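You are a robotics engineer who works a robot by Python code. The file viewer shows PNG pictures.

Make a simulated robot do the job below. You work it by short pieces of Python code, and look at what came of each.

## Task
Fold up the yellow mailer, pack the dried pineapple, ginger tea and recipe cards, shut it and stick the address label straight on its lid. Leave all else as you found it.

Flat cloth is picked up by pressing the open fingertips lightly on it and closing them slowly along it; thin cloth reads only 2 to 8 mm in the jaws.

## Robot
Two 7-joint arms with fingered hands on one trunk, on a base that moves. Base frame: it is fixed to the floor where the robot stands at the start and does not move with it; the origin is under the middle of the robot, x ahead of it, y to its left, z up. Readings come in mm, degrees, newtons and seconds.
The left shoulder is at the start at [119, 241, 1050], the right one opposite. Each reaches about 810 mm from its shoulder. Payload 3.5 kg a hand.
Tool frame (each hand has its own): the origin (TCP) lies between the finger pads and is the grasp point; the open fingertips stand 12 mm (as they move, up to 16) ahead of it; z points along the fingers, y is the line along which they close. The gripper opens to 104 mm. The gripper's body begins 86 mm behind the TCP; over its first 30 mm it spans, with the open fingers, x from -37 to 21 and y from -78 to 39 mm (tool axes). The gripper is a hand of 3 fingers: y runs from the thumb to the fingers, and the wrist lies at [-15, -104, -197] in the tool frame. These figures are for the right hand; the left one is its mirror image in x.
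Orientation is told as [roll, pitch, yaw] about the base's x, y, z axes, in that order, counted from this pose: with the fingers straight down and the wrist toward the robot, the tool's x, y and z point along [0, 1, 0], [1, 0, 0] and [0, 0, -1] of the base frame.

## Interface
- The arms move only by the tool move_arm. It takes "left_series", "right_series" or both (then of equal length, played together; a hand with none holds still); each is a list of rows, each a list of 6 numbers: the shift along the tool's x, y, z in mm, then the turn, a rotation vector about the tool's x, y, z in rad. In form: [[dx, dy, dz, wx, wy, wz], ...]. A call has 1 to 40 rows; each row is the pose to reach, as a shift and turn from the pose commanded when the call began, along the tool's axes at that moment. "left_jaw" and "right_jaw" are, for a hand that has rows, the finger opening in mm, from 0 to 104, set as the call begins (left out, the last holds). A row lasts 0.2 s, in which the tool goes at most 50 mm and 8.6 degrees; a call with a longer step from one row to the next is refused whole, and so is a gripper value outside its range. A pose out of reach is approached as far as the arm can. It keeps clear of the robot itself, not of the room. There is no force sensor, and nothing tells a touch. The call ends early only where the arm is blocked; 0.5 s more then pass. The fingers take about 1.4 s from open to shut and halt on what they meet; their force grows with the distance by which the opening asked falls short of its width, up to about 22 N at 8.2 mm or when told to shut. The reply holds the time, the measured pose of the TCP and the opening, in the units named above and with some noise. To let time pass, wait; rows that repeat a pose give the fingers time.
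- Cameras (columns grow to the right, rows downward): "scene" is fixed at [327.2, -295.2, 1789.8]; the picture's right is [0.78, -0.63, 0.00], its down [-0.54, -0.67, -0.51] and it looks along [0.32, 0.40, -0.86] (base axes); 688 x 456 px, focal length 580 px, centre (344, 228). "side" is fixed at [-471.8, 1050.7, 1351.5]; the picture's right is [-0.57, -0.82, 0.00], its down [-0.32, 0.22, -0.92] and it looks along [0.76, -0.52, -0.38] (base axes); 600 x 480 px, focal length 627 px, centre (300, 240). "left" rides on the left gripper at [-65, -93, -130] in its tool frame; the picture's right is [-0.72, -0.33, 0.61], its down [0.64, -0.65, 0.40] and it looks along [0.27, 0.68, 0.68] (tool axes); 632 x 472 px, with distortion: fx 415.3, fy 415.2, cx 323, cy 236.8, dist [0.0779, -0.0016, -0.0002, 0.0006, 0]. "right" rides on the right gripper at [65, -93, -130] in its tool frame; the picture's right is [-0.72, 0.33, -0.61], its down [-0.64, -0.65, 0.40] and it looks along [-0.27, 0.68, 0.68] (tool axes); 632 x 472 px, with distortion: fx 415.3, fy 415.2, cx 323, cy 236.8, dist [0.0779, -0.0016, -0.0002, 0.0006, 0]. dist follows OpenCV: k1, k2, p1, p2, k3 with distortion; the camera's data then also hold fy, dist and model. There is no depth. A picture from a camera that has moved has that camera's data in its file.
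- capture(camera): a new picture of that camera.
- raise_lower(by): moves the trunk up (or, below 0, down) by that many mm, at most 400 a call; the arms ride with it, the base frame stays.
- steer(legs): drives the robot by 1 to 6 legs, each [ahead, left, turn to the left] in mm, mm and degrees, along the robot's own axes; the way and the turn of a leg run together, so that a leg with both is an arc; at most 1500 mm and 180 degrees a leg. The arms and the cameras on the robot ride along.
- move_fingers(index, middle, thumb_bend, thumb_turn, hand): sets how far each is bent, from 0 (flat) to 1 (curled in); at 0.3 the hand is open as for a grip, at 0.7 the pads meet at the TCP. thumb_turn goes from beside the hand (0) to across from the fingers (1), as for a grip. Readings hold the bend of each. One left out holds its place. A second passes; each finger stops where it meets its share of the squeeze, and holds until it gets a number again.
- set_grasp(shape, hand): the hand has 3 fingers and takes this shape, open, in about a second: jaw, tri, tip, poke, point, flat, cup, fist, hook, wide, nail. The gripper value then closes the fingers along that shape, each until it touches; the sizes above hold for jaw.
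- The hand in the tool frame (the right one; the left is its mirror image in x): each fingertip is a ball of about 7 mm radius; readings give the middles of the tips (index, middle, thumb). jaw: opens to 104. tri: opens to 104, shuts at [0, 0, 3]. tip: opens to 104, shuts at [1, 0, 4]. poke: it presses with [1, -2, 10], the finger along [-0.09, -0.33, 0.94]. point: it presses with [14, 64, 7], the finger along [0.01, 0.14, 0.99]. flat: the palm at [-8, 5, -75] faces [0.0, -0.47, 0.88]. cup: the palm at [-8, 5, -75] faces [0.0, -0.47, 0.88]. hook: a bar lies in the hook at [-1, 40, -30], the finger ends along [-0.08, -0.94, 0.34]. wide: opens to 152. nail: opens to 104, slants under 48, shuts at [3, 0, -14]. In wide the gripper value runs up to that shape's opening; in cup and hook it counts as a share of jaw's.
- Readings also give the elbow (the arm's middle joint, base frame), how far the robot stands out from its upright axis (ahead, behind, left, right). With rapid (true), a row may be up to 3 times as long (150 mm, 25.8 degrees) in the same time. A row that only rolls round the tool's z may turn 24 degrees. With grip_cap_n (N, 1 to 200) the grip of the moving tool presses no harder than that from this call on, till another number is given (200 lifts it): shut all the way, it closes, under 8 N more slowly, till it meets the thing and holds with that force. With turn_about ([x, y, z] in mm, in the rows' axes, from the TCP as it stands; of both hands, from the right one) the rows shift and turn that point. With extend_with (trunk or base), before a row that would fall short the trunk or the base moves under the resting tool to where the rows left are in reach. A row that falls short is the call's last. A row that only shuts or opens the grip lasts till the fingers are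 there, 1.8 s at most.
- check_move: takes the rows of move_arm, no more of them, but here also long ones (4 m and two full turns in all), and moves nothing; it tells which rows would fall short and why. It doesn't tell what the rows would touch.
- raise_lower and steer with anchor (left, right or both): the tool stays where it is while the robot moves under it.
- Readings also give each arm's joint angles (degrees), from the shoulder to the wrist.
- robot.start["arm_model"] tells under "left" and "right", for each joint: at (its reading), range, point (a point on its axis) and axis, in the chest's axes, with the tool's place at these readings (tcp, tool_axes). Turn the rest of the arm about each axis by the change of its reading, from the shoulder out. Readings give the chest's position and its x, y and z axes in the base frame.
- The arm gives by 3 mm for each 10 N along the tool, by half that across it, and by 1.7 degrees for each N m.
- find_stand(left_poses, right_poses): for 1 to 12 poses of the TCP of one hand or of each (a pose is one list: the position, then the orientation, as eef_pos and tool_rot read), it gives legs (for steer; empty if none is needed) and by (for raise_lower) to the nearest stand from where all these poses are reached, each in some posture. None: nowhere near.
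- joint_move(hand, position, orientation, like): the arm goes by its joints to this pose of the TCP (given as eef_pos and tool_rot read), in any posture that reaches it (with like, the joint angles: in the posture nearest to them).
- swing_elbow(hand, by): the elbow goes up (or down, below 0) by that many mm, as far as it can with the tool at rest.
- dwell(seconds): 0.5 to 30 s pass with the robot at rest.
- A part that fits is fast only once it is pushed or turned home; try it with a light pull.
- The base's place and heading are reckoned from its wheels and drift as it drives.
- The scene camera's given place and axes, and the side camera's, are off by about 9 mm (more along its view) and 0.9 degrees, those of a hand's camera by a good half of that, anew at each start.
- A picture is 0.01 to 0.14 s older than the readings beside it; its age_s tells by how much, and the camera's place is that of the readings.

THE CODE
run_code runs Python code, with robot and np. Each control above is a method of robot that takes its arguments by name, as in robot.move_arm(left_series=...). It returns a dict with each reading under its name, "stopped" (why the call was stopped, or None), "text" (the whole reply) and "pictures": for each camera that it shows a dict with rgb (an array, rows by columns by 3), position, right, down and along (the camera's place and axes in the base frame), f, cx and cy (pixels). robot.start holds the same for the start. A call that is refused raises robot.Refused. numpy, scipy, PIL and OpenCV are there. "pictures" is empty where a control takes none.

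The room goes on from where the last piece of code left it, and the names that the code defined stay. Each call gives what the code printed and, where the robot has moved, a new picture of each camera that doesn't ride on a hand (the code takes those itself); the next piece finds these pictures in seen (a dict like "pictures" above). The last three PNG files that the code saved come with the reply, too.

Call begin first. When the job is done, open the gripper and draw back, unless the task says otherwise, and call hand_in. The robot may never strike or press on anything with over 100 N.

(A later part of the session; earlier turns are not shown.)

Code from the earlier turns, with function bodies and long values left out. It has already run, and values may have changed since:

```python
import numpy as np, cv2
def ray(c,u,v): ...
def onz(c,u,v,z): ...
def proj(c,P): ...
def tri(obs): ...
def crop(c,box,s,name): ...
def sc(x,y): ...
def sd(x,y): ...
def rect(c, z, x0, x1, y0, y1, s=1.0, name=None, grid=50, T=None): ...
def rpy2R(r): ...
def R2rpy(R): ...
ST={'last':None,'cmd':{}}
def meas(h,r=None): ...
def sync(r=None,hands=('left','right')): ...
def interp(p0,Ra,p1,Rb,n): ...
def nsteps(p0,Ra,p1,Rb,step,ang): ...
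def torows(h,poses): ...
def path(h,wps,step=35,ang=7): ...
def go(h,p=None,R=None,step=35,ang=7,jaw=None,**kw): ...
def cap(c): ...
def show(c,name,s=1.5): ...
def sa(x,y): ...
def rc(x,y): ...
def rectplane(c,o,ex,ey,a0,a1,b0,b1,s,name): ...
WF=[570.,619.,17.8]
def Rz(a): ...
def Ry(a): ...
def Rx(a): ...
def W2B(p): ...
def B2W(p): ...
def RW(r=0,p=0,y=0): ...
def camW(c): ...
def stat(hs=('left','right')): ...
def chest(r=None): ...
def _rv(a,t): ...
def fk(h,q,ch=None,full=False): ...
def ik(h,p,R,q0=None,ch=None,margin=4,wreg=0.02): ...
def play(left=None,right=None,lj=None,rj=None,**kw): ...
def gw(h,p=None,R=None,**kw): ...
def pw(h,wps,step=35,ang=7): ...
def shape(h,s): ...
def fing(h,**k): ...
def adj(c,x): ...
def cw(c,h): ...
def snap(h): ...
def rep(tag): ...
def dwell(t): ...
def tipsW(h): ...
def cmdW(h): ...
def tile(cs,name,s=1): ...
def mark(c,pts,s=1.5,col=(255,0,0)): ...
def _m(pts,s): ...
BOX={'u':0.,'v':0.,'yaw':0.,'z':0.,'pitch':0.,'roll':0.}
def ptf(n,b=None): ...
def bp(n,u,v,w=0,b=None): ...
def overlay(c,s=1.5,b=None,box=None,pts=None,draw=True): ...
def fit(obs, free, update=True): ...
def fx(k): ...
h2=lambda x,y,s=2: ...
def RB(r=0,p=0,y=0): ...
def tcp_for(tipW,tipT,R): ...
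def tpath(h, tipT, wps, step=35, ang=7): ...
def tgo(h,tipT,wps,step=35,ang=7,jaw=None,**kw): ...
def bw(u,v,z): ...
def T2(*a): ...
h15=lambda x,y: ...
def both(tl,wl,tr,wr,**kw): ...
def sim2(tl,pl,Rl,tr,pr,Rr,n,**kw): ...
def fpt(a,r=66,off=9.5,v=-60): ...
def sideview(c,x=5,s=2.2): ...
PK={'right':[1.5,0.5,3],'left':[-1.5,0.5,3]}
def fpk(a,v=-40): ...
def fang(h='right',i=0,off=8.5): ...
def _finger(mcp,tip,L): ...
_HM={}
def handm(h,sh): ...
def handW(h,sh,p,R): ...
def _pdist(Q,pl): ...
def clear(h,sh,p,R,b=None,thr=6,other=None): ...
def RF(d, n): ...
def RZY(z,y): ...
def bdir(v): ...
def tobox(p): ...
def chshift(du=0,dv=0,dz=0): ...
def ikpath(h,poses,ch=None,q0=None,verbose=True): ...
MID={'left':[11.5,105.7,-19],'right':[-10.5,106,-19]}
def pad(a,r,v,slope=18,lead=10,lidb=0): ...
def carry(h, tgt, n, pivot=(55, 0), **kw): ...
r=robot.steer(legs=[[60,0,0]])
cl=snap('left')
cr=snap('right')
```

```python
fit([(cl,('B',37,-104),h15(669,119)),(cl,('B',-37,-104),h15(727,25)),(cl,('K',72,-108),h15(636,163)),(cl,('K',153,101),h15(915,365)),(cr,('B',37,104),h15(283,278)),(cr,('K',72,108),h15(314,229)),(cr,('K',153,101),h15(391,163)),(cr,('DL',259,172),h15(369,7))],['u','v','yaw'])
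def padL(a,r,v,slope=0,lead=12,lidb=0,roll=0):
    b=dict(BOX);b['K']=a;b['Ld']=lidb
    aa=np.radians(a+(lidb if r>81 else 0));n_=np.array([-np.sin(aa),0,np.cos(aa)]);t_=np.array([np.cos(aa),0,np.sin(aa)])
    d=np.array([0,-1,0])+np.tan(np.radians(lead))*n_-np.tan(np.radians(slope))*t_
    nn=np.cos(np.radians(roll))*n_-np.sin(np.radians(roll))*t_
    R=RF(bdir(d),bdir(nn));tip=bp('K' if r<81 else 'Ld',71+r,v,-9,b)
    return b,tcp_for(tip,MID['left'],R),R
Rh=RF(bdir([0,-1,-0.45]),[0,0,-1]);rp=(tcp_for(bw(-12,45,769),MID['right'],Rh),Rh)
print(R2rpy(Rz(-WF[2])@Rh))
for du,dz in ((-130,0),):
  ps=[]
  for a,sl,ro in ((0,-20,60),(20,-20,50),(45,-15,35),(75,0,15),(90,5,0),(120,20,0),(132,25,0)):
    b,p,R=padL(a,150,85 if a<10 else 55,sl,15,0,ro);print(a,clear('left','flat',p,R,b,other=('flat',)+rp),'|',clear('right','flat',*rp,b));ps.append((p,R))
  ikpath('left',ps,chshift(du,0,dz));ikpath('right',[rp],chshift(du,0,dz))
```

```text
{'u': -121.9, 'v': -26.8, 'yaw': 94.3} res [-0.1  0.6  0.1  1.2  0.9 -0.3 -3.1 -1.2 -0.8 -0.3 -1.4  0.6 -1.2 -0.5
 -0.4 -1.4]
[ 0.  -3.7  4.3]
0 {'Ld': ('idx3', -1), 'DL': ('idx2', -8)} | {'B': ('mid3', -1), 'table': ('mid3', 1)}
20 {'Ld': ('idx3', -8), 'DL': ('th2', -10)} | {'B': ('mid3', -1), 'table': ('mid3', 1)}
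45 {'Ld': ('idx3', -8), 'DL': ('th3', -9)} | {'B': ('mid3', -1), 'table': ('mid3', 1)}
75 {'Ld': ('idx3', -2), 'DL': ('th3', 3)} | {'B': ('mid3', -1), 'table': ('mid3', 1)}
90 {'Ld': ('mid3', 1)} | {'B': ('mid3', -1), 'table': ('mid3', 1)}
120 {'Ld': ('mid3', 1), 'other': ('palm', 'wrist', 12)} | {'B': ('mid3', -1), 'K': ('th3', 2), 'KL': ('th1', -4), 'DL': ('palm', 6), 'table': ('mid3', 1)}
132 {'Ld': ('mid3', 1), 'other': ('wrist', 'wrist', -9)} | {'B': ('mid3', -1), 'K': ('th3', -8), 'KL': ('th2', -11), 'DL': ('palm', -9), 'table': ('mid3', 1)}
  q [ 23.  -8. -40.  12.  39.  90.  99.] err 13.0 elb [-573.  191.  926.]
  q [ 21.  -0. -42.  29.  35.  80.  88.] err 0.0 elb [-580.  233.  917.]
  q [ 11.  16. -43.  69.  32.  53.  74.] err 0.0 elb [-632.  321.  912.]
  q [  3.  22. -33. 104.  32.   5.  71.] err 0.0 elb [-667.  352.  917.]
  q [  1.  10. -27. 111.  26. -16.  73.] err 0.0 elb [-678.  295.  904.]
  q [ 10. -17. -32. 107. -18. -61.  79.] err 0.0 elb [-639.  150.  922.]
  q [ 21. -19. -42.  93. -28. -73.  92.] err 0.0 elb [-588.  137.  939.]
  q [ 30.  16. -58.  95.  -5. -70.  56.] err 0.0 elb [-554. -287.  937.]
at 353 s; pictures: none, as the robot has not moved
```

```python
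play(right=pw('right',[([-190,-120,950],RW(0,0,35))]))
r=robot.steer(legs=[[-70,0,0]]);sync(r);print(B2W(r['robot x, y, heading']))
gw('right',jaw=104);gw('left',jaw=104)
shape('right','point');shape('left','point');dwell(2.5)
fing('right',index=0.0,middle=0.0);fing('left',index=0.0);dwell(5)
print(ST['last']['right_fingertips'],ST['last']['left_fingertips'])
import inspect
src13=inspect.cleandoc('''
def addshape(name,I,M,Tm):
    for h in('left','right'):
        S=[];N=[]
        def capsule(a,b,r0,r1,n):
            a=np.array(a,float);b=np.array(b,float);k=max(2,int(np.linalg.norm(b-a)/(0.7*min(r0,r1)))+1)
            for s in np.linspace(0,1,k): S.append(np.r_[a+(b-a)*s,r0+(r1-r0)*s]);N.append(n)
        for nm,P in(('idx',_finger((8,22,-76),I,(48,25,17))),('mid',_finger((-15,24,-76),M,(53,28,19)))):
            capsule(P[0],P[1],9.5,8.5,nm+'1');capsule(P[1],P[2],8.5,8,nm+'2');capsule(P[2],P[3],7.5,7.5,nm+'3')
        capsule(Tm[0],Tm[1],16,13,'th1');capsule(Tm[1],Tm[2],11,10,'th2');capsule(Tm[2],Tm[3],9,8,'th3')
        S=np.array(S)
        if h=='left': S[:,0]*=-1
        S0,N0=handm(h,0);k=np.isin(N0,['palm','wrist','cam','brk'])
        _HM[(h,name)]=(np.r_[S,S0[k]],np.r_[N,N0[k]])
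TPT=[(0,-25,-92),(10,-20,-50),(14,9,-22),(17,31,-27)]
addshape('two',(11,95.7,-24.6),(-12,106,-19.4),TPT);addshape('peg',(11,95.7,-24.6),(-9.5,-7,-58),TPT)
''')
exec(src13);open('lib.py','a').write('\n'+src13+'\n')
PEG=ST['last']['left_fingertips'][0]
Rh=RB(0,10,-90);rp=(tcp_for(bw(15,40,769),MID['right'],Rh),Rh)
def peg1(a,v=72):
    b=dict(BOX);b['K']=a;b['Ld']=min(31,max(0,a*0.75+5)) if a>0 else 0
    s=min(1,a/60);n=np.array([-1,0,0.0])
    R=RF(bdir([-0.12,-1,0.15*(1-s)-0.1*s]),bdir(n));tip=bp('T',318,v,-9,b)
    return b,tcp_for(tip,PEG,R),R
ps=[]
for a in (0,10,25,40,55,70):
    b,p,R=peg1(a);print(a,tobox(B2W(p+R@PEG)),clear('left','peg',p,R,b,other=('two',)+rp),'|',clear('right','two',*rp,b));ps.append((p,R))
ikpath('left',ps);ikpath('right',[rp]);stat()
```

```text
[-682.5   13.    17.3]
[[11.9, 97.7, -27.6], [-11.0, 106.9, -19.9], [18.2, 31.3, -28.5]] [[-11.6, 95.7, -24.6], [10.2, -7.5, -57.4], [-16.9, 30.9, -26.7]]
0 [318.  72.  -9.] {'T': ('idx3', 1), 'table': ('idx3', 6)} | {'B': ('mid3', -1), 'table': ('mid3', 1)}
10 [307.6  72.   69.3] {'T': ('idx3', 1), 'DL': ('th2', 6)} | {'B': ('mid3', -1), 'table': ('mid3', 1)}
25 [260.6  72.  153.1] {'T': ('idx3', 1), 'DL': ('mid1', 2)} | {'B': ('mid3', -1), 'table': ('mid3', 1)}
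40 [195.6  72.  206.1] {'T': ('idx3', 1)} | {'B': ('mid3', -1), 'table': ('mid3', 1)}
55 [138.   72.  231.3] {'T': ('idx3', 1)} | {'B': ('mid3', -1), 'table': ('mid3', 1)}
70 [ 75.9  72.  240.8] {'T': ('idx3', 0), 'other': ('mid2', 'wrist', -1)} | {'B': ('mid3', -1), 'table': ('mid3', 1)}
  q [  7.  31. -50.  52.  32.  65.  88.] err 0.1 elb [-593.  391.  936.]
  q [ -4.  44. -42.  87.  41.  46.  78.] err 0.0 elb [-635.  450.  975.]
  q [-17.  40. -24. 114.  49.  20.  64.] err 0.0 elb [-683.  443.  978.]
  q [-20.  17. -14. 129.  36. -10.  62.] err 0.0 elb [-723.  338.  936.]
  q [-19.  -1. -18. 134.  23. -26.  62.] err 0.0 elb [-724.  246.  924.]
  q [-19. -13. -25. 130.  13. -29.  59.] err 0.0 elb [-720.  176.  934.]
  q [ 54.  19. -85. 102.  22. -82.  78.] err 0.0 elb [-408. -302. 1008.]
left W [-301.4  251.9  938.9] rpy [ -0.1   0.4 -20.2] err [-0.1 -0.1 -0.2] w 50.4 tips [-215.4  208.   962.9] [-304.5  264.   996.3] [-278.   225.4  965.4] q [ 28.  70. -32. 144.  45. -71.  44.] elb [-543.  534. 1104.]
right W [-258.7 -120.5  951.8] rpy [-0.2 -0.3 35. ] err [-0.1  0.  -0.2] w 52.3 tips [-185.7  -54.7  979.9] [-165.   -68.2  972.3] [-243.7  -87.6  980.4] q [ 73.  53. -75. 131.  51. -68.  44.] elb [-439. -451. 1127.]
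at 373 s; pictures: scene, side
```

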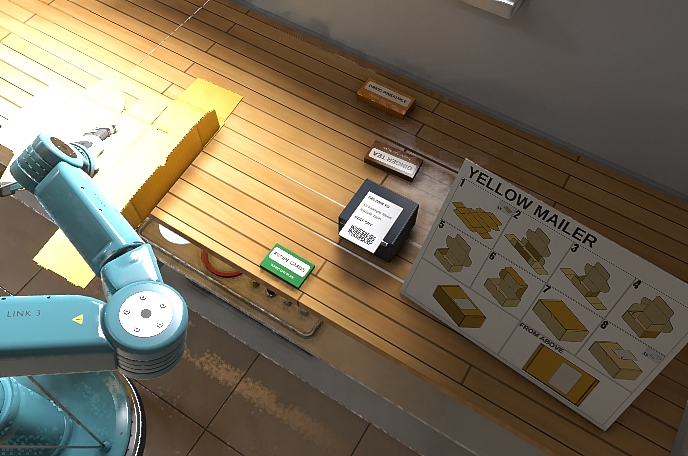

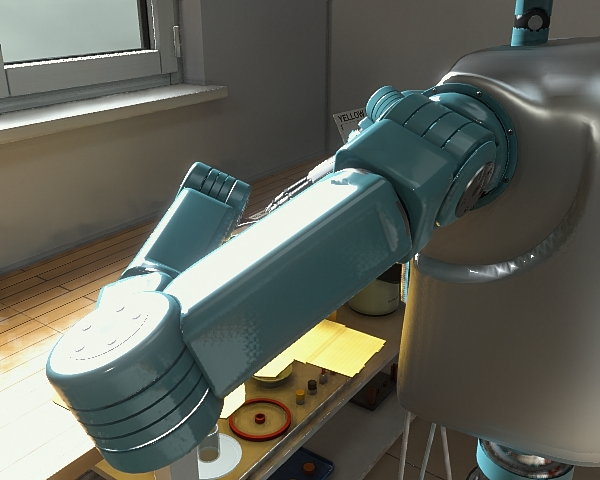

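```python
tgo('right',MID['right'],[(bw(15,40,880),Rh),(bw(15,40,778),None,20),(bw(15,40,759),None,4)]);stat(['right']);print(ST['last']['right_fingertips'])
b,p,R=peg1(0)
tgo('left',PEG,[(bw(330,130,920),None),(bw(330,130,880),R),(bw(325,130,742),None,25),(bw(318,76,742),None,15)]);stat(['left'])
c=snap('left');overlay(c,1.5,pts=tipsW('left')).save('a.png')
```

```text
right W [-270.3   -8.8  762.7] rpy [0.1 8.1 4.1] err [0.8 3.6 4. ] w 53.0 tips [-170.8   10.2  776.3] [-161.3  -11.7  767.1] [-236.7   11.8  786.5] q [ 56.  19. -89. 102.  21. -80.  82.] elb [-402. -301. 1012.]
[[11.9, 97.7, -27.6], [-10.6, 106.8, -19.7], [18.2, 31.3, -28.5]]
NOTE left hand out of reach, approached as far as the arm can row 1 (row 1: joint 4 at its end (1 is at the shoulder); short by 10.0 mm and 0.0 degrees)
STOPPED None
left W [-308.6  266.9  930.9] rpy [ -0.1   0.4 -20.2] err [0. 0. 0.] w 50.4 tips [-222.6  223.   954.9] [-311.7  279.1  988.3] [-285.2  240.4  957.4] q [ 22.  77. -31. 144.  45. -64.  46.] elb [-561.  545. 1129.]
at 377 s; pictures: scene, side, a.png
```

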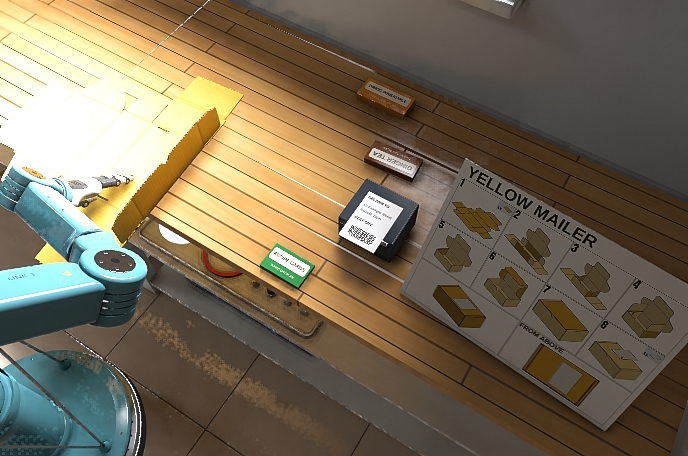

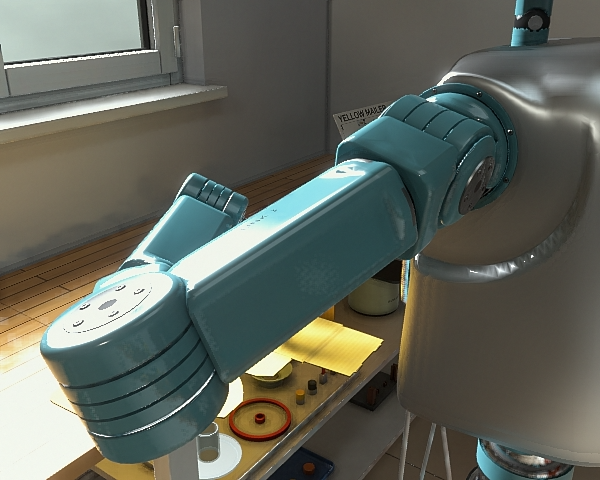

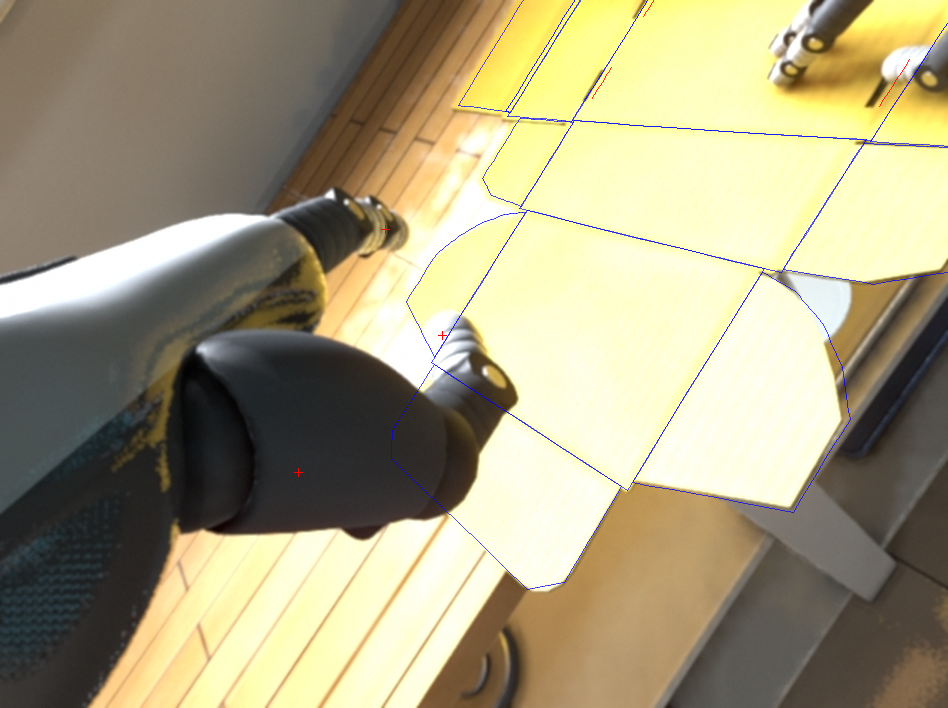

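```python
BOX['u']+=2.5
b,p,R=peg1(0)
r=tgo('left',PEG,[(bw(300,20,920),None),(bw(330,60,900),R),(bw(330,130,860),R)]);stat(['left'])
if not r['bad']:
    r=tgo('left',PEG,[(bw(325,130,742),None,25),(bw(318,76,742),None,15)]);stat(['left'])
c=snap('left');overlay(c,1.5,pts=tipsW('left')).save('a.png')
```

```text
left W [-345.4  229.5  835.9] rpy [-93.1  -7.9  25.6] err [ 1.5  0.2 -0.7] w 50.4 tips [-272.   292.6  859.2] [-374.9  278.3  821.7] [-331.6  266.7  855.4] q [-13.  52. -43.  96.  46.  54.  70.] elb [-659.  482. 1008.]
left W [-293.2  219.9  717.5] rpy [-93.   -7.9  25.5] err [-1.1 -1.5 -1.1] w 50.4 tips [-219.7  282.8  740.9] [-322.7  268.7  703.4] [-279.3  257.   737.1] q [  9.  29. -53.  47.  33.  68.  89.] elb [-587.  380.  929.]
at 384 s; pictures: scene, side, a.png
```

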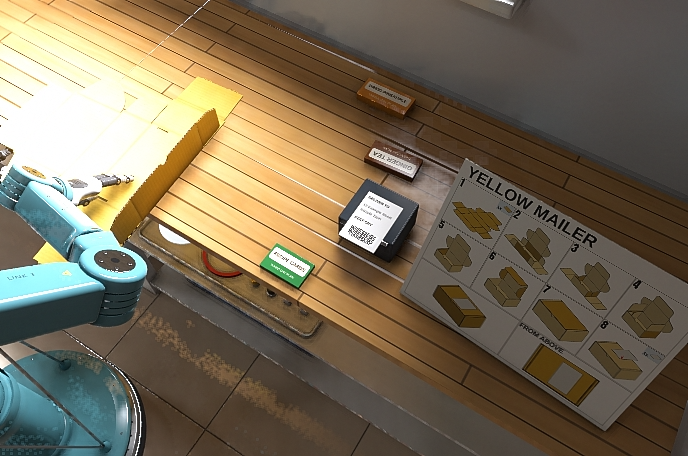

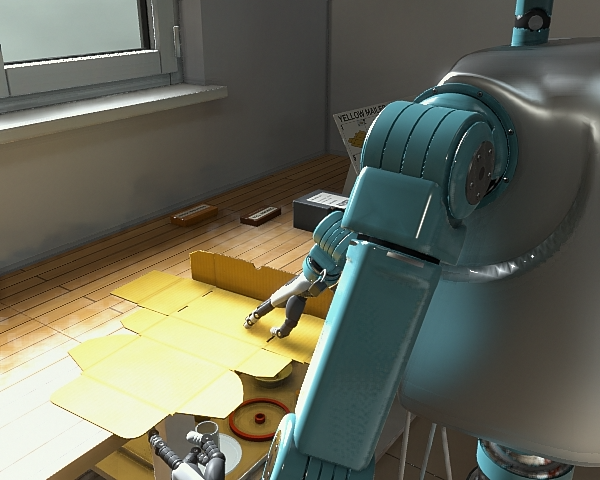

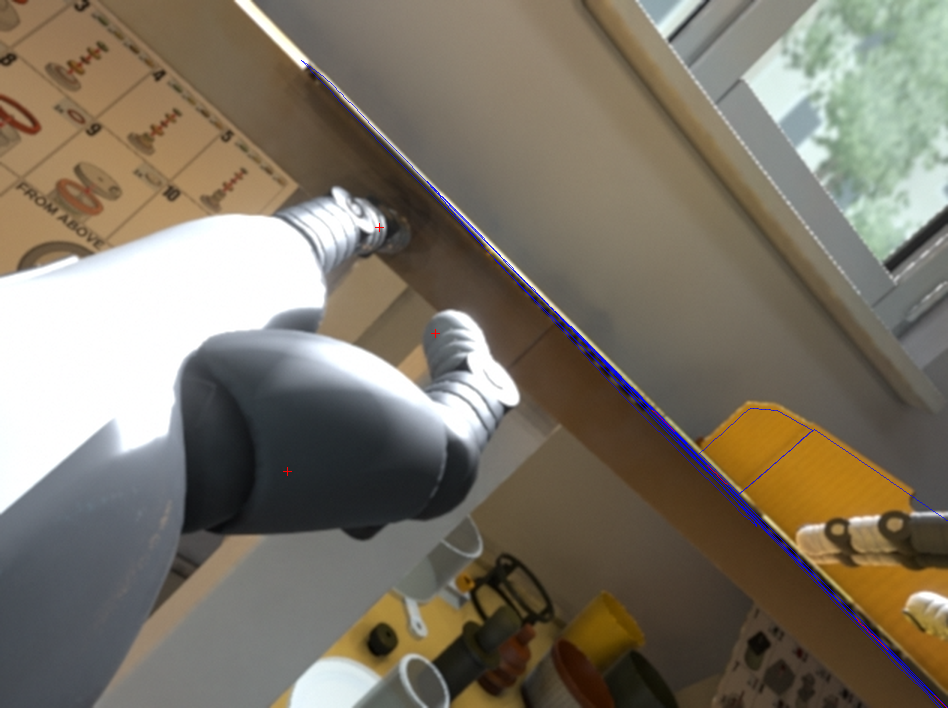

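```python
def pegwp(a,v):
    b,p,R=peg1(a,v);return (B2W(p+R@PEG),R,15)
r=tgo('left',PEG,[(bw(318,75,775),None,8)]+[pegwp(a,66) for a in (5,10,18,26,35)]);stat()
b,_,_=peg1(35);c=snap('left');overlay(c,1.5,b,pts=tipsW('left')).save('a.png')
```

```text
left W [-275.9  117.6  943.4] rpy [-90.2  -0.3  25.7] err [ 1.1  0.1 -0.8] w 59.1 tips [-197.8  194.1  952.4] [-307.4  166.   933. ] [-259.7  155.1  960.4] q [-20.  19. -13. 125.  65.  -6.  36.] elb [-717.  350.  939.]
right W [-267.9   -9.9  763.1] rpy [0.  8.  4.2] err [3.2 2.5 4.4] w 50.9 tips [-169.6    8.3  773.7] [-159.9  -12.5  767.4] [-234.4   10.8  787. ] q [ 56.  19. -89. 101.  21. -80.  82.] elb [-400. -301. 1012.]
at 390 s; pictures: scene, side, a.png
```

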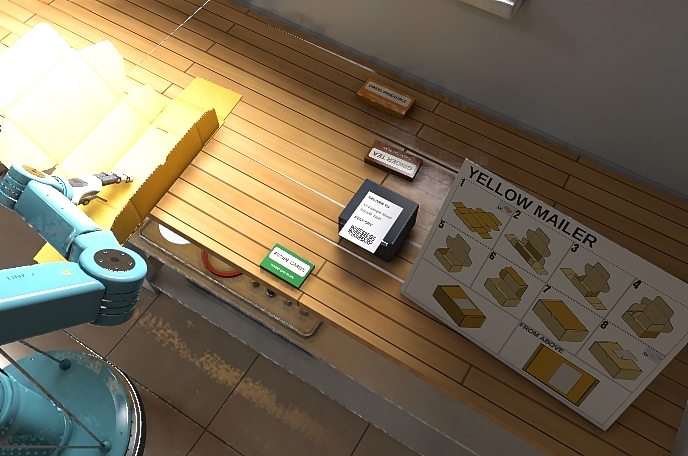

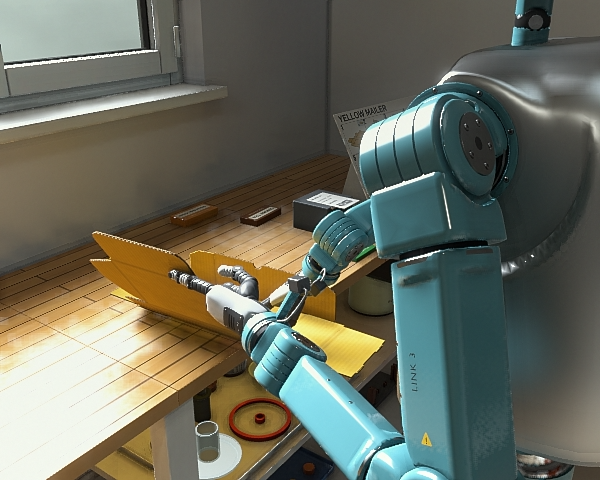

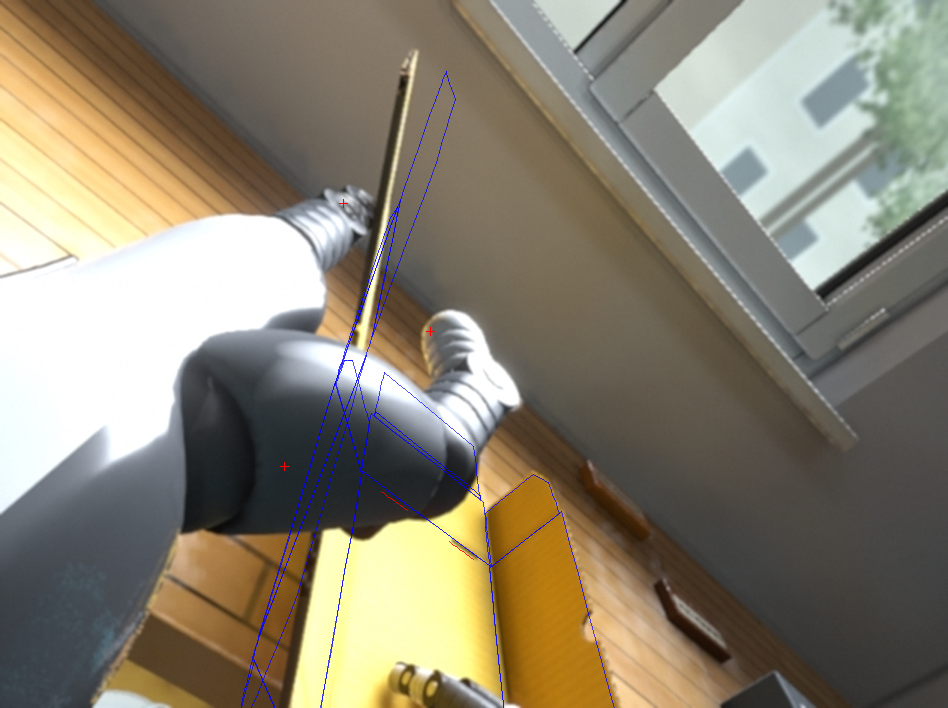

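```python
r=tgo('left',PEG,[pegwp(a,66) for a in (42,50,57,64)]);stat()
b,_,_=peg1(64);c=snap('left');c2=snap('right');o=[overlay(c,1,b,pts=tipsW('left')),overlay(c2,1,b)]
r=tgo('left',PEG,[pegwp(a,66) for a in (55,45,35,25,15,8)]);stat(['left'])
b,_,_=peg1(30);c=snap('left');c2=snap('right');o+=[overlay(c,1,b,pts=tipsW('left')),overlay(c2,1,b)]
tile(o,'a.png')
```

```text
left W [-268.4    7.1  996.4] rpy [-87.8   5.4  25.7] err [ 1.   1.5 -0.7] w 54.8 tips [-191.8   75.   992.4] [-300.8   55.5  989.2] [-250.4   44.6 1011.3] q [ -4.  14. -37. 132. -23. -33. 119.] elb [-644.  318.  910.]
right W [-269.3   -9.7  761.5] rpy [-0.   8.2  4.1] err [1.8 2.7 2.8] w 50.5 tips [-171.     8.4  771.7] [-158.8  -13.   767.6] [-235.6   11.   785.2] q [ 56.  19. -89. 101.  21. -80.  82.] elb [-401. -298. 1013.]
left W [-281.8  214.7  797.3] rpy [-92.4  -6.2  25.4] err [ 0.6 -0.5 -0.4] w 51.0 tips [-207.7  277.2  818.6] [-311.7  263.5  784. ] [-267.3  251.9  816.3] q [-13.  19.  -5.  81. -20.  43. 119.] elb [-683.  350.  926.]
at 399 s; pictures: scene, side, a.png
```

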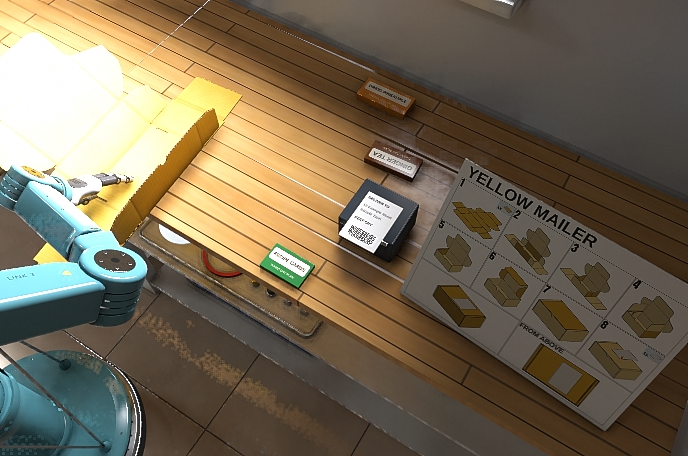

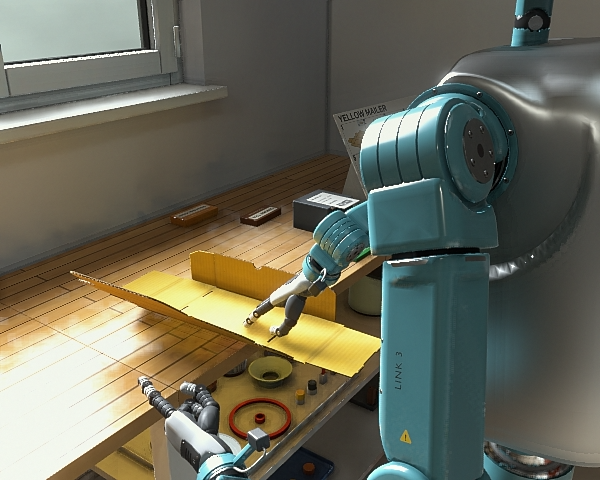

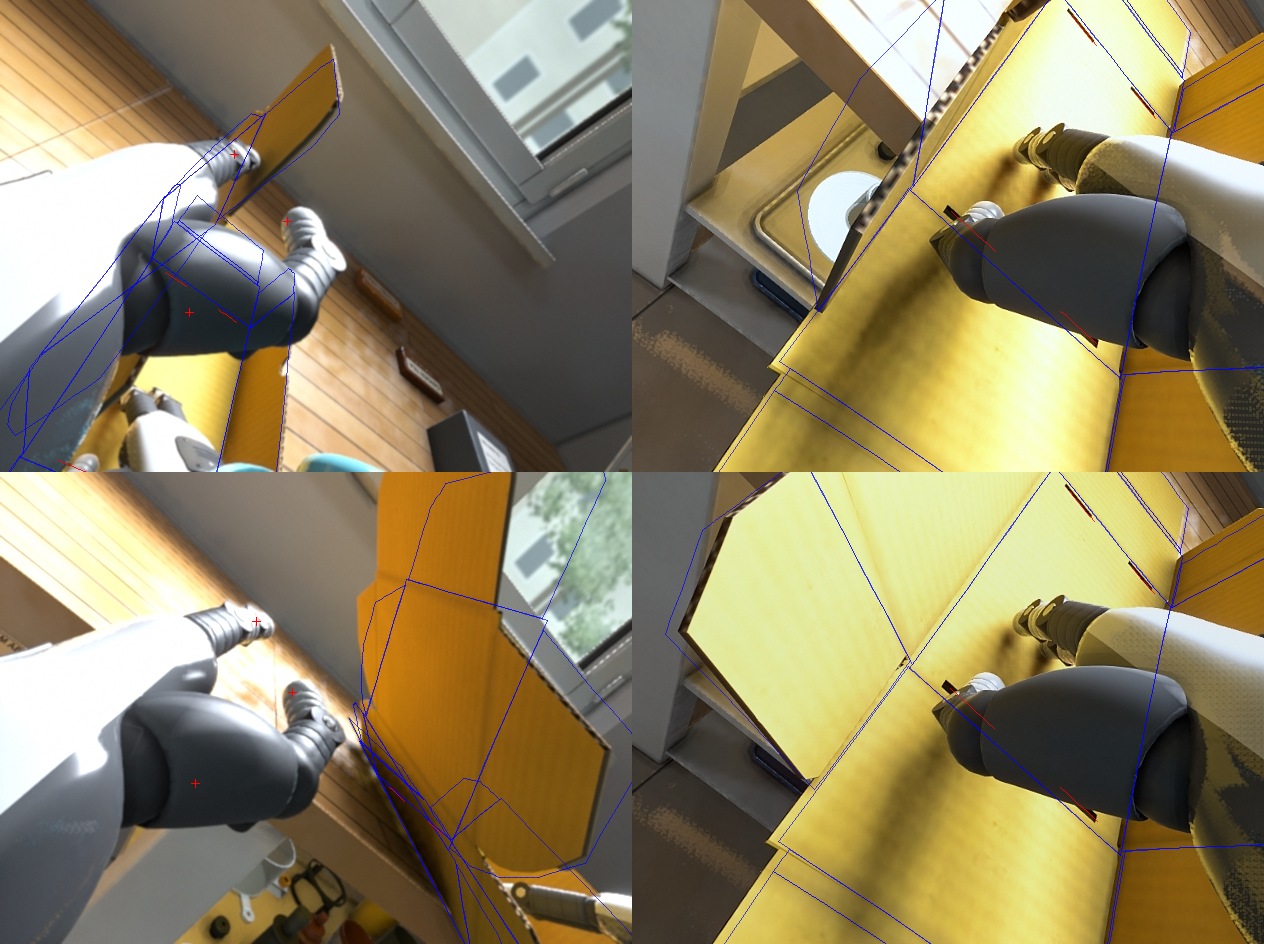

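```python
BOX.update(K=32,Ld=8)
fit([(c,('Ld',291,97),(500,139)),(c,('DL',259,172),(609,276)),(c,('Ld',291,-97),(374,109)),(c2,('KL',134,174),(50,156)),(c2,('B',37,-104),(448,28)),(c2,('B',-37,-104),(508,103)),(c2,('SL',72,192),(135,370)),(c2,('B',51,104),(313,213))],['u','v','yaw','K','Ld'])
def padL(a,r,v,slope,lead,lidb,roll=0):
    b=dict(BOX);b['K']=a;b['Ld']=lidb
    aa=np.radians(a+(lidb if r>81 else 0));n_=np.array([-np.sin(aa),0,np.cos(aa)]);t_=np.array([np.cos(aa),0,np.sin(aa)])
    d=np.array([0,-1,0])+np.tan(np.radians(lead))*n_-np.tan(np.radians(slope))*t_
    nn=np.cos(np.radians(roll))*n_-np.sin(np.radians(roll))*t_
    R=RF(bdir(d),bdir(nn));tip=bp('K' if r<81 else 'Ld',71+r,v,-9,b)
    return b,tcp_for(tip,MID['left'],R),R
Rh=RB(0,10,-90);rp=(tcp_for(bw(-30,52,769),MID['right'],Rh),Rh)
ps=[];PL=[(32,8,15,25,25),(45,12,10,28,20),(60,17,5,30,15),(75,22,0,32,10),(90,22,0,32,10),(105,22,-5,35,15),(120,22,-10,38,20),(133,22,-15,40,25)]
for a,lb,sl,le,ro in PL:
    b,p,R=padL(a,112,72,sl,le,lb,ro);print(a,clear('left','two',p,R,b,other=('two',)+rp),'|',clear('right','two',*rp,b));ps.append((p,R))
ikpath('left',ps);
```

```text
{'u': -120.0, 'v': -23.5, 'yaw': 94.7, 'K': 39.8, 'Ld': 1.3} res [ -4.   -4.9   0.1  -5.8   4.4 -11.   -1.4   5.5  -1.2   3.    0.2   2.1
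   3.9  -0.8   0.7   1.3]
32 {'Ld': ('idx3', -4), 'DL': ('th2', -10)} | {'B': ('mid3', -1), 'table': ('mid3', 1)}
45 {'Ld': ('idx3', -2), 'DL': ('th2', -5)} | {'B': ('mid3', -1), 'table': ('mid3', 1)}
60 {'Ld': ('idx3', 1), 'DL': ('th2', 0)} | {'B': ('mid3', -1), 'table': ('mid3', 1)}
75 {'Ld': ('mid3', 1), 'DL': ('th2', 5)} | {'B': ('mid3', -1), 'table': ('mid3', 1)}
90 {'Ld': ('mid3', 1), 'DL': ('th2', 5)} | {'B': ('mid3', -1), 'table': ('mid3', 1)}
105 {'Ld': ('mid3', 1), 'other': ('th1', 'cam', 14)} | {'B': ('mid3', -1), 'DL': ('wrist', -2), 'table': ('mid3', 1)}
120 {'Ld': ('idx3', 1), 'DL': ('idx3', 4), 'other': ('th1', 'cam', 8)} | {'B': ('mid3', -1), 'DL': ('palm', -19), 'table': ('mid3', 1)}
133 {'Ld': ('idx3', 0), 'DL': ('idx3', 2), 'other': ('palm', 'cam', -3)} | {'B': ('mid3', -1), 'Ld': ('idx1', 2), 'DL': ('palm', -14), 'table': ('mid3', 1)}
  q [ -4.  18. -20.  75. -18.  57. 137.] err 0.0 elb [-644.  344.  916.]
  q [ -7.  23. -21.  89. -25.  43. 135.] err 0.0 elb [-656.  364.  925.]
  q [ -6.  31. -28. 103. -33.  22. 137.] err 0.0 elb [-648.  401.  941.]
  q [  9.  44. -49. 114. -31.  -3. 135.] err 0.0 elb [-583.  450.  974.]
  q [ 29.  46. -70. 123. -11. -29. 118.] err 0.0 elb [-514.  452.  996.]
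  q [ 45.  40. -81. 124.   3. -49.  98.] err 0.0 elb [-456.  427. 1010.]
  q [ 56.  31. -87. 121.  14. -67.  84.] err 0.0 elb [-405.  383. 1024.]
  q [ 63.  21. -92. 115.  20. -78.  73.] err 0.0 elb [-373.  336. 1039.]
at 399 s; pictures: none, as the robot has not moved
```

```python
BOX.update(K=38,Ld=3)
def pokeK(a,pitch,r=62,v=45,yaw=-165):
    b=dict(BOX);b['K']=a
    R=RB(0,pitch,yaw);tip=bp('K',71+r,v,-8.5,b)
    return b,tcp_for(tip,PK['left'],R),R
for hp,hu,hv in ((5,-32,66),):
  Rh=RB(0,hp,-90);rp=(tcp_for(bw(hu,hv,769),MID['right'],Rh),Rh)
  ps=[]
  for a,pi in ((38,-52),(50,-50),(60,-48),(70,-45),(80,-42),(90,-38),(105,-30),(120,-22),(133,-15)):
    b,p,R=pokeK(a,pi);print(a,tobox(B2W(p)),clear('left','poke',p,R,b,other=('two',)+rp),'|',clear('right','two',*rp,b));ps.append((p,R))
ikpath('left',ps);
```

```text
38 [128.1  44.2  32.9] {'K': ('idx3', -7), 'Ld': ('palm', -14)} | {'B': ('mid3', -1), 'table': ('mid3', 1)}
50 [120.3  44.2  43.6] {'K': ('idx3', -8), 'Ld': ('idx1', -10)} | {'B': ('mid3', -1), 'table': ('mid3', 1)}
60 [112.2  44.2  51.1] {'K': ('idx3', -7), 'Ld': ('idx1', -9)} | {'B': ('mid3', -1), 'table': ('mid3', 1)}
70 [103.   44.2  57.1] {'K': ('idx2', -8), 'Ld': ('idx1', -9)} | {'B': ('mid3', -1), 'table': ('mid3', 1)}
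80 [92.8 44.2 61.5] {'K': ('idx2', -8), 'Ld': ('idx2', -8)} | {'B': ('mid3', -1), 'table': ('mid3', 1)}
90 [82.1 44.1 64.1] {'K': ('idx2', -6), 'Ld': ('idx2', -6)} | {'B': ('mid3', -1), 'table': ('mid3', 1)}
105 [65.4 44.1 64.4] {'K': ('idx2', -4), 'Ld': ('idx2', -4)} | {'B': ('mid3', -1), 'table': ('mid3', 1)}
120 [49.3 44.  60.5] {'K': ('idx2', -2), 'Ld': ('idx2', -2)} | {'B': ('mid3', -1), 'DL': ('palm', 5), 'table': ('mid3', 1)}
133 [36.5 43.9 53.9] {'K': ('idx2', 0), 'Ld': ('idx2', 0)} | {'B': ('mid3', -1), 'DL': ('palm', -15), 'table': ('mid3', 1)}
  q [ 27.  20. -24.  59. -54.  61.  70.] err 0.0 elb [-490.  346.  943.]
  q [ 26.  21. -26.  65. -57.  57.  75.] err 0.0 elb [-493.  352.  944.]
  q [ 27.  22. -28.  69. -59.  53.  80.] err 0.0 elb [-493.  357.  946.]
  q [ 28.  24. -30.  73. -63.  49.  86.] err 0.0 elb [-490.  363.  949.]
  q [ 29.  25. -34.  76. -67.  46.  92.] err 0.0 elb [-484.  367.  954.]
  q [ 32.  26. -38.  79. -73.  42. 101.] err 0.0 elb [-475.  371.  961.]
  q [ 37.  27. -45.  83. -87.  40. 118.] err 0.0 elb [-454.  370.  974.]
  q [  42.   24.  -50.   83. -101.   42.  134.] err 0.0 elb [-433.  358.  983.]
  q [  46.   21.  -54.   81. -110.   46.  143.] err 0.0 elb [-416.  340.  991.]
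at 399 s; pictures: none, as the robot has not moved
```

```python
gw('left',cmdW('left')+[-40,60,10]);shape('left','jaw');dwell(2.5);shape('left','poke');dwell(2.5);print(ST['last']['left_fingertips'])
b,p,R=pokeK(38,-52)
s_=tpath('left',PK['left'],[(bw(300,200,830),R),(bw(230,150,800),R),(bw(190,45,797),R,20),(bw(150,45,797),R,10)])
for k,(p_,R_) in enumerate(s_):
    o=clear('left','poke',p_,R_)
    if o: print(k,o)
r=play(left=s_);stat(['left'])
if not r['bad']:
    t=B2W(ST['cmd']['right'][0]+ST['cmd']['right'][1]@MID['right'])
    tgo('right',MID['right'],[(t+[0,0,22],None,8),(bw(-32,64,781),Rh,15),(bw(-32,64,759),None,4)]);stat(['right'])
tile([overlay(snap('left'),1),overlay(snap('right'),1)],'a.png')
```

```text
[[-2.5, -0.1, 2.5], [9.3, -3.9, -46.9], [-5.9, -3.1, -40.5]]
23 {'Ld': ('idx1', 6)}
24 {'Ld': ('idx1', -1)}
25 {'Ld': ('idx1', -7)}
26 {'K': ('idx2', 4), 'Ld': ('idx1', -10)}
left W [-175.7  123.7  797.7] rpy [ -0.4 -52.1 -70.4] err [ 1.  -1.6 -0.8] w 0.0 tips [-177.4  121.1  796.1] [-179.8  164.   823.4] [-192.4  153.7  820.2] q [ 26.  20. -18.  58. -58.  66.  72.] elb [-494.  348.  944.]
right W [-291.3  -58.   749.2] rpy [0.  4.4 4.7] err [-2.4  1.  -0.1] w 53.7 tips [-191.8  -37.4  769. ] [-175.5  -59.5  770. ] [-259.5  -37.2  775.2] q [ 53.  29. -92. 110.  12. -78.  85.] elb [-428. -347. 1007.]
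at 417 s; pictures: scene, side, a.png
```

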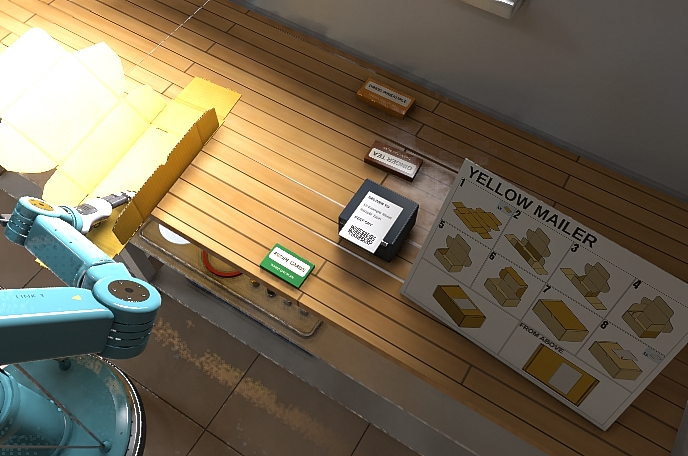

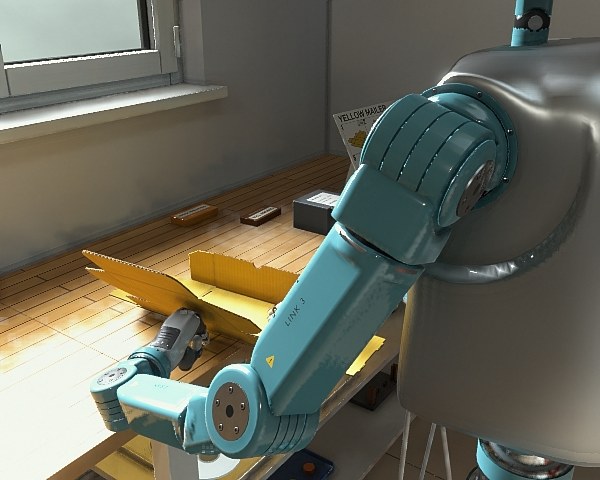

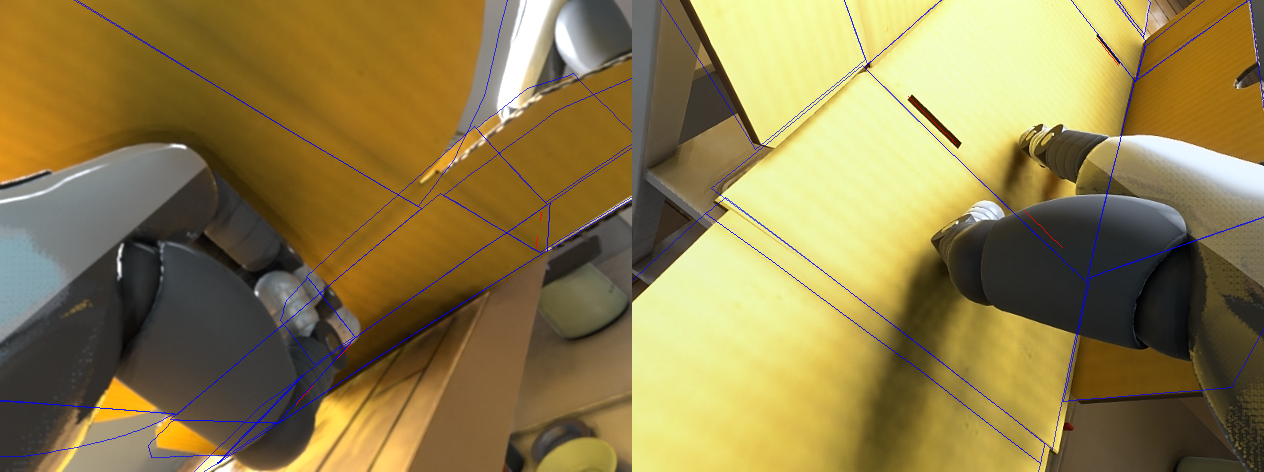

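```python
tgo('right',MID['right'],[(bw(-32,64,752),RB(0,9,-90),3)]);stat(['right']);print(ST['last']['right_fingertips'])
def pkwp(a,pi,r=62):
    b,p,R=pokeK(a,pi,r);return (B2W(p+R@PK['left']),R,8)
r=tgo('left',PK['left'],[pkwp(a,pi) for a,pi in ((38,-52),(50,-50),(60,-48),(70,-45),(80,-42))]);stat()
BOX['K']=85;o=[overlay(snap('left'),1),overlay(snap('right'),1)]
r=tgo('left',PK['left'],[pkwp(a,pi) for a,pi in ((90,-38),(102,-31))]);stat()
BOX['K']=105;o+=[overlay(snap('left'),1),overlay(snap('right'),1)];tile(o,'a.png')
```

```text
right W [-288.2  -57.4  754.1] rpy [0.  6.1 4.6] err [1.1 1.7 4.3] w 51.2 tips [-190.   -37.3  771.1] [-175.8  -59.4  767.3] [-255.6  -36.5  779.1] q [ 54.  28. -92. 110.  16. -78.  84.] elb [-423. -347. 1017.]
[[12.1, 97.1, -27.5], [-11.0, 109.8, -25.0], [18.2, 31.3, -28.5]]
left W [-171.7   64.6  823. ] rpy [ -0.3 -42.1 -70. ] err [ 0.  -0.8 -0.2] w 0.0 tips [-172.8   61.4  821.5] [-174.8  100.   855.9] [-187.1   90.3  851. ] q [ 27.  21. -27.  76. -74.  50.  94.] elb [-491.  349.  944.]
right W [-289.4  -56.4  754.4] rpy [0.1 6.6 4.4] err [-0.1  2.6  4.6] w 51.8 tips [-190.1  -38.6  768.4] [-174.8  -58.8  768.2] [-256.5  -35.7  779.1] q [ 54.  29. -91. 110.  17. -78.  84.] elb [-421. -346. 1014.]
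left W [-169.4   41.2  825.1] rpy [ -0.2 -31.1 -70.3] err [ 0.2 -0.2 -1.3] w 0.0 tips [-171.6   39.6  821.9] [-170.3   69.   863.6] [-182.8   61.4  858.2] q [ 34.  24. -38.  82. -90.  44. 116.] elb [-467.  358.  959.]
right W [-286.9  -57.4  754.2] rpy [0.1 6.1 4.6] err [2.4 1.7 4.4] w 51.0 tips [-188.7  -38.7  768.5] [-174.   -59.8  766.2] [-254.4  -36.5  779.2] q [ 55.  29. -91. 110.  16. -78.  84.] elb [-420. -349. 1014.]
at 422 s; pictures: scene, side, a.png
```

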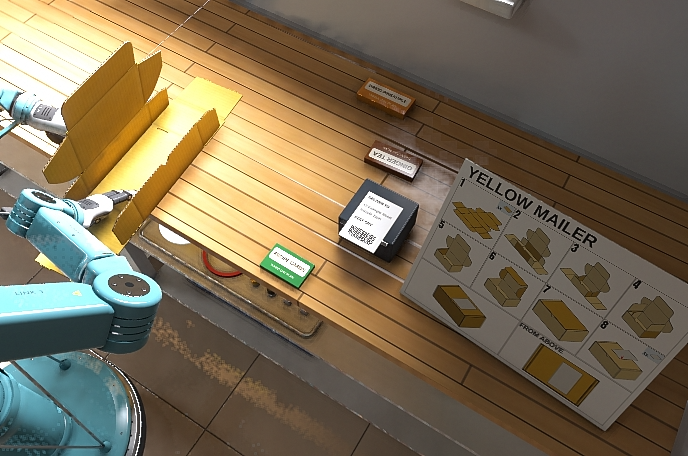

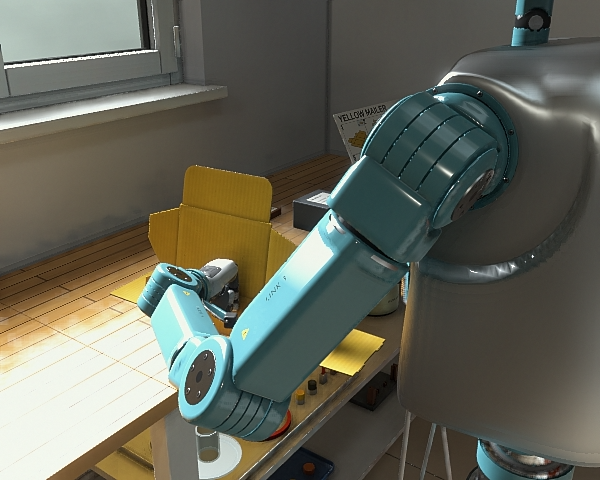

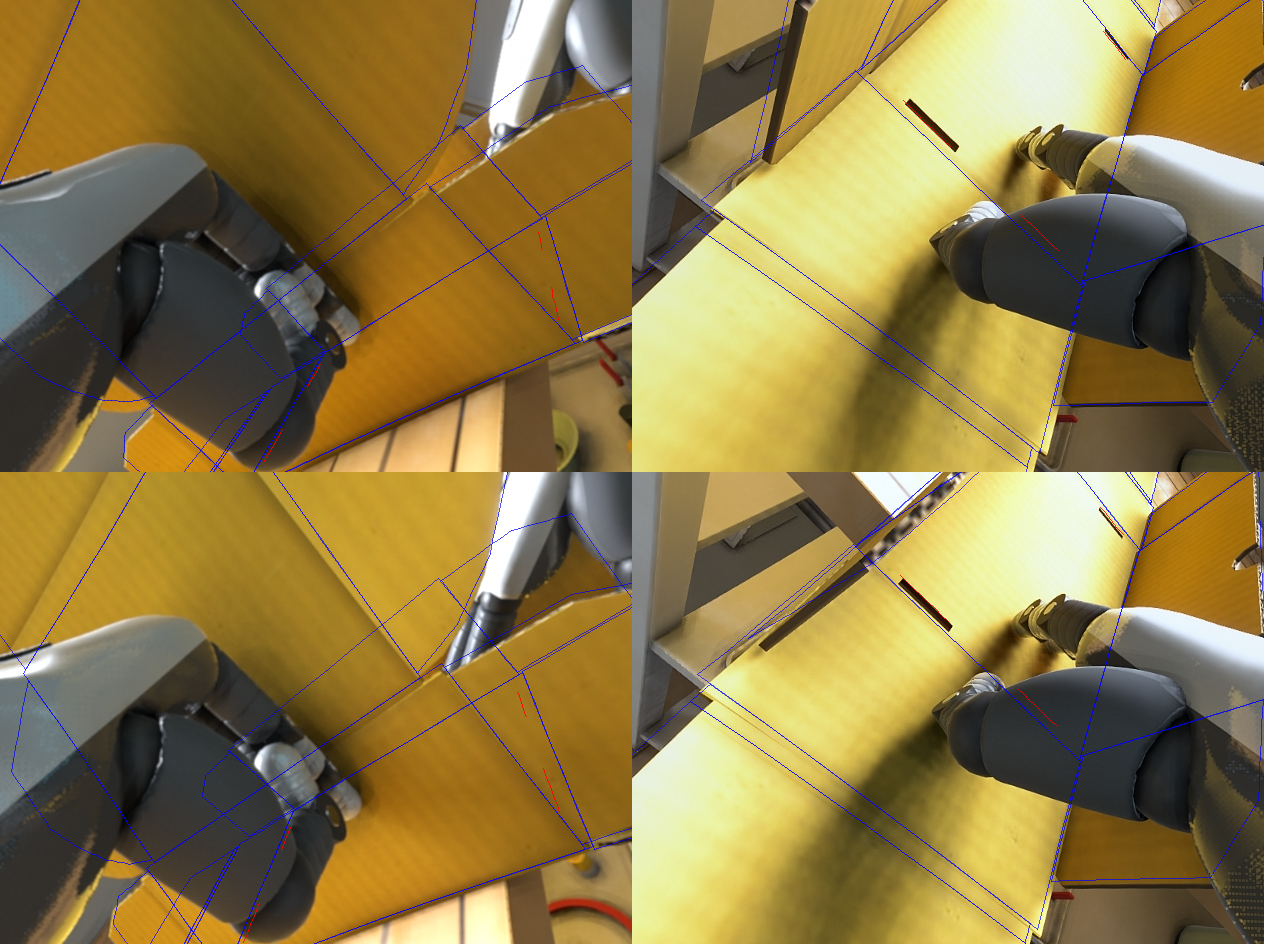

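```python
def kang(off=8.5):
    t=tobox(tipsW('left')[0]);du=t[0]-71;return np.degrees(np.arctan2(t[2],du))+np.degrees(np.arcsin(off/np.hypot(du,t[2])))
r=tgo('left',PK['left'],[pkwp(a,pi) for a,pi in ((112,-24),(122,-17))]);stat();print(kang())
BOX['K']=122;ck=snap('right');o=[overlay(snap('left'),1),overlay(ck,1)]
r=tgo('left',PK['left'],[pkwp(a,pi) for a,pi in ((110,-24),(100,-31),(90,-38),(78,-42),(66,-46))]);dwell(1)
BOX['K']=85;cl=snap('left');cr=snap('right');o+=[overlay(cl,1),overlay(cr,1)];tile(o,'a.png')
```

```text
left W [-167.3   19.6  821.6] rpy [ -0.1 -16.8 -70.3] err [ 0.3 -0.2  0.1] w 0.0 tips [-170.    20.3  818.4] [-164.8   37.7  865.5] [-177.8   31.5  859.5] q [  43.   21.  -48.   83. -109.   49.  140.] elb [-428.  340.  982.]
right W [-287.3  -57.6  754.3] rpy [0.1 6.2 4.4] err [2.  1.5 4.5] w 49.7 tips [-190.4  -38.2  767.1] [-174.3  -60.4  766.1] [-254.6  -36.8  779.3] q [ 54.  29. -91. 110.  16. -78.  84.] elb [-420. -349. 1014.]
120.26445288905677
at 428 s; pictures: scene, side, a.png
```

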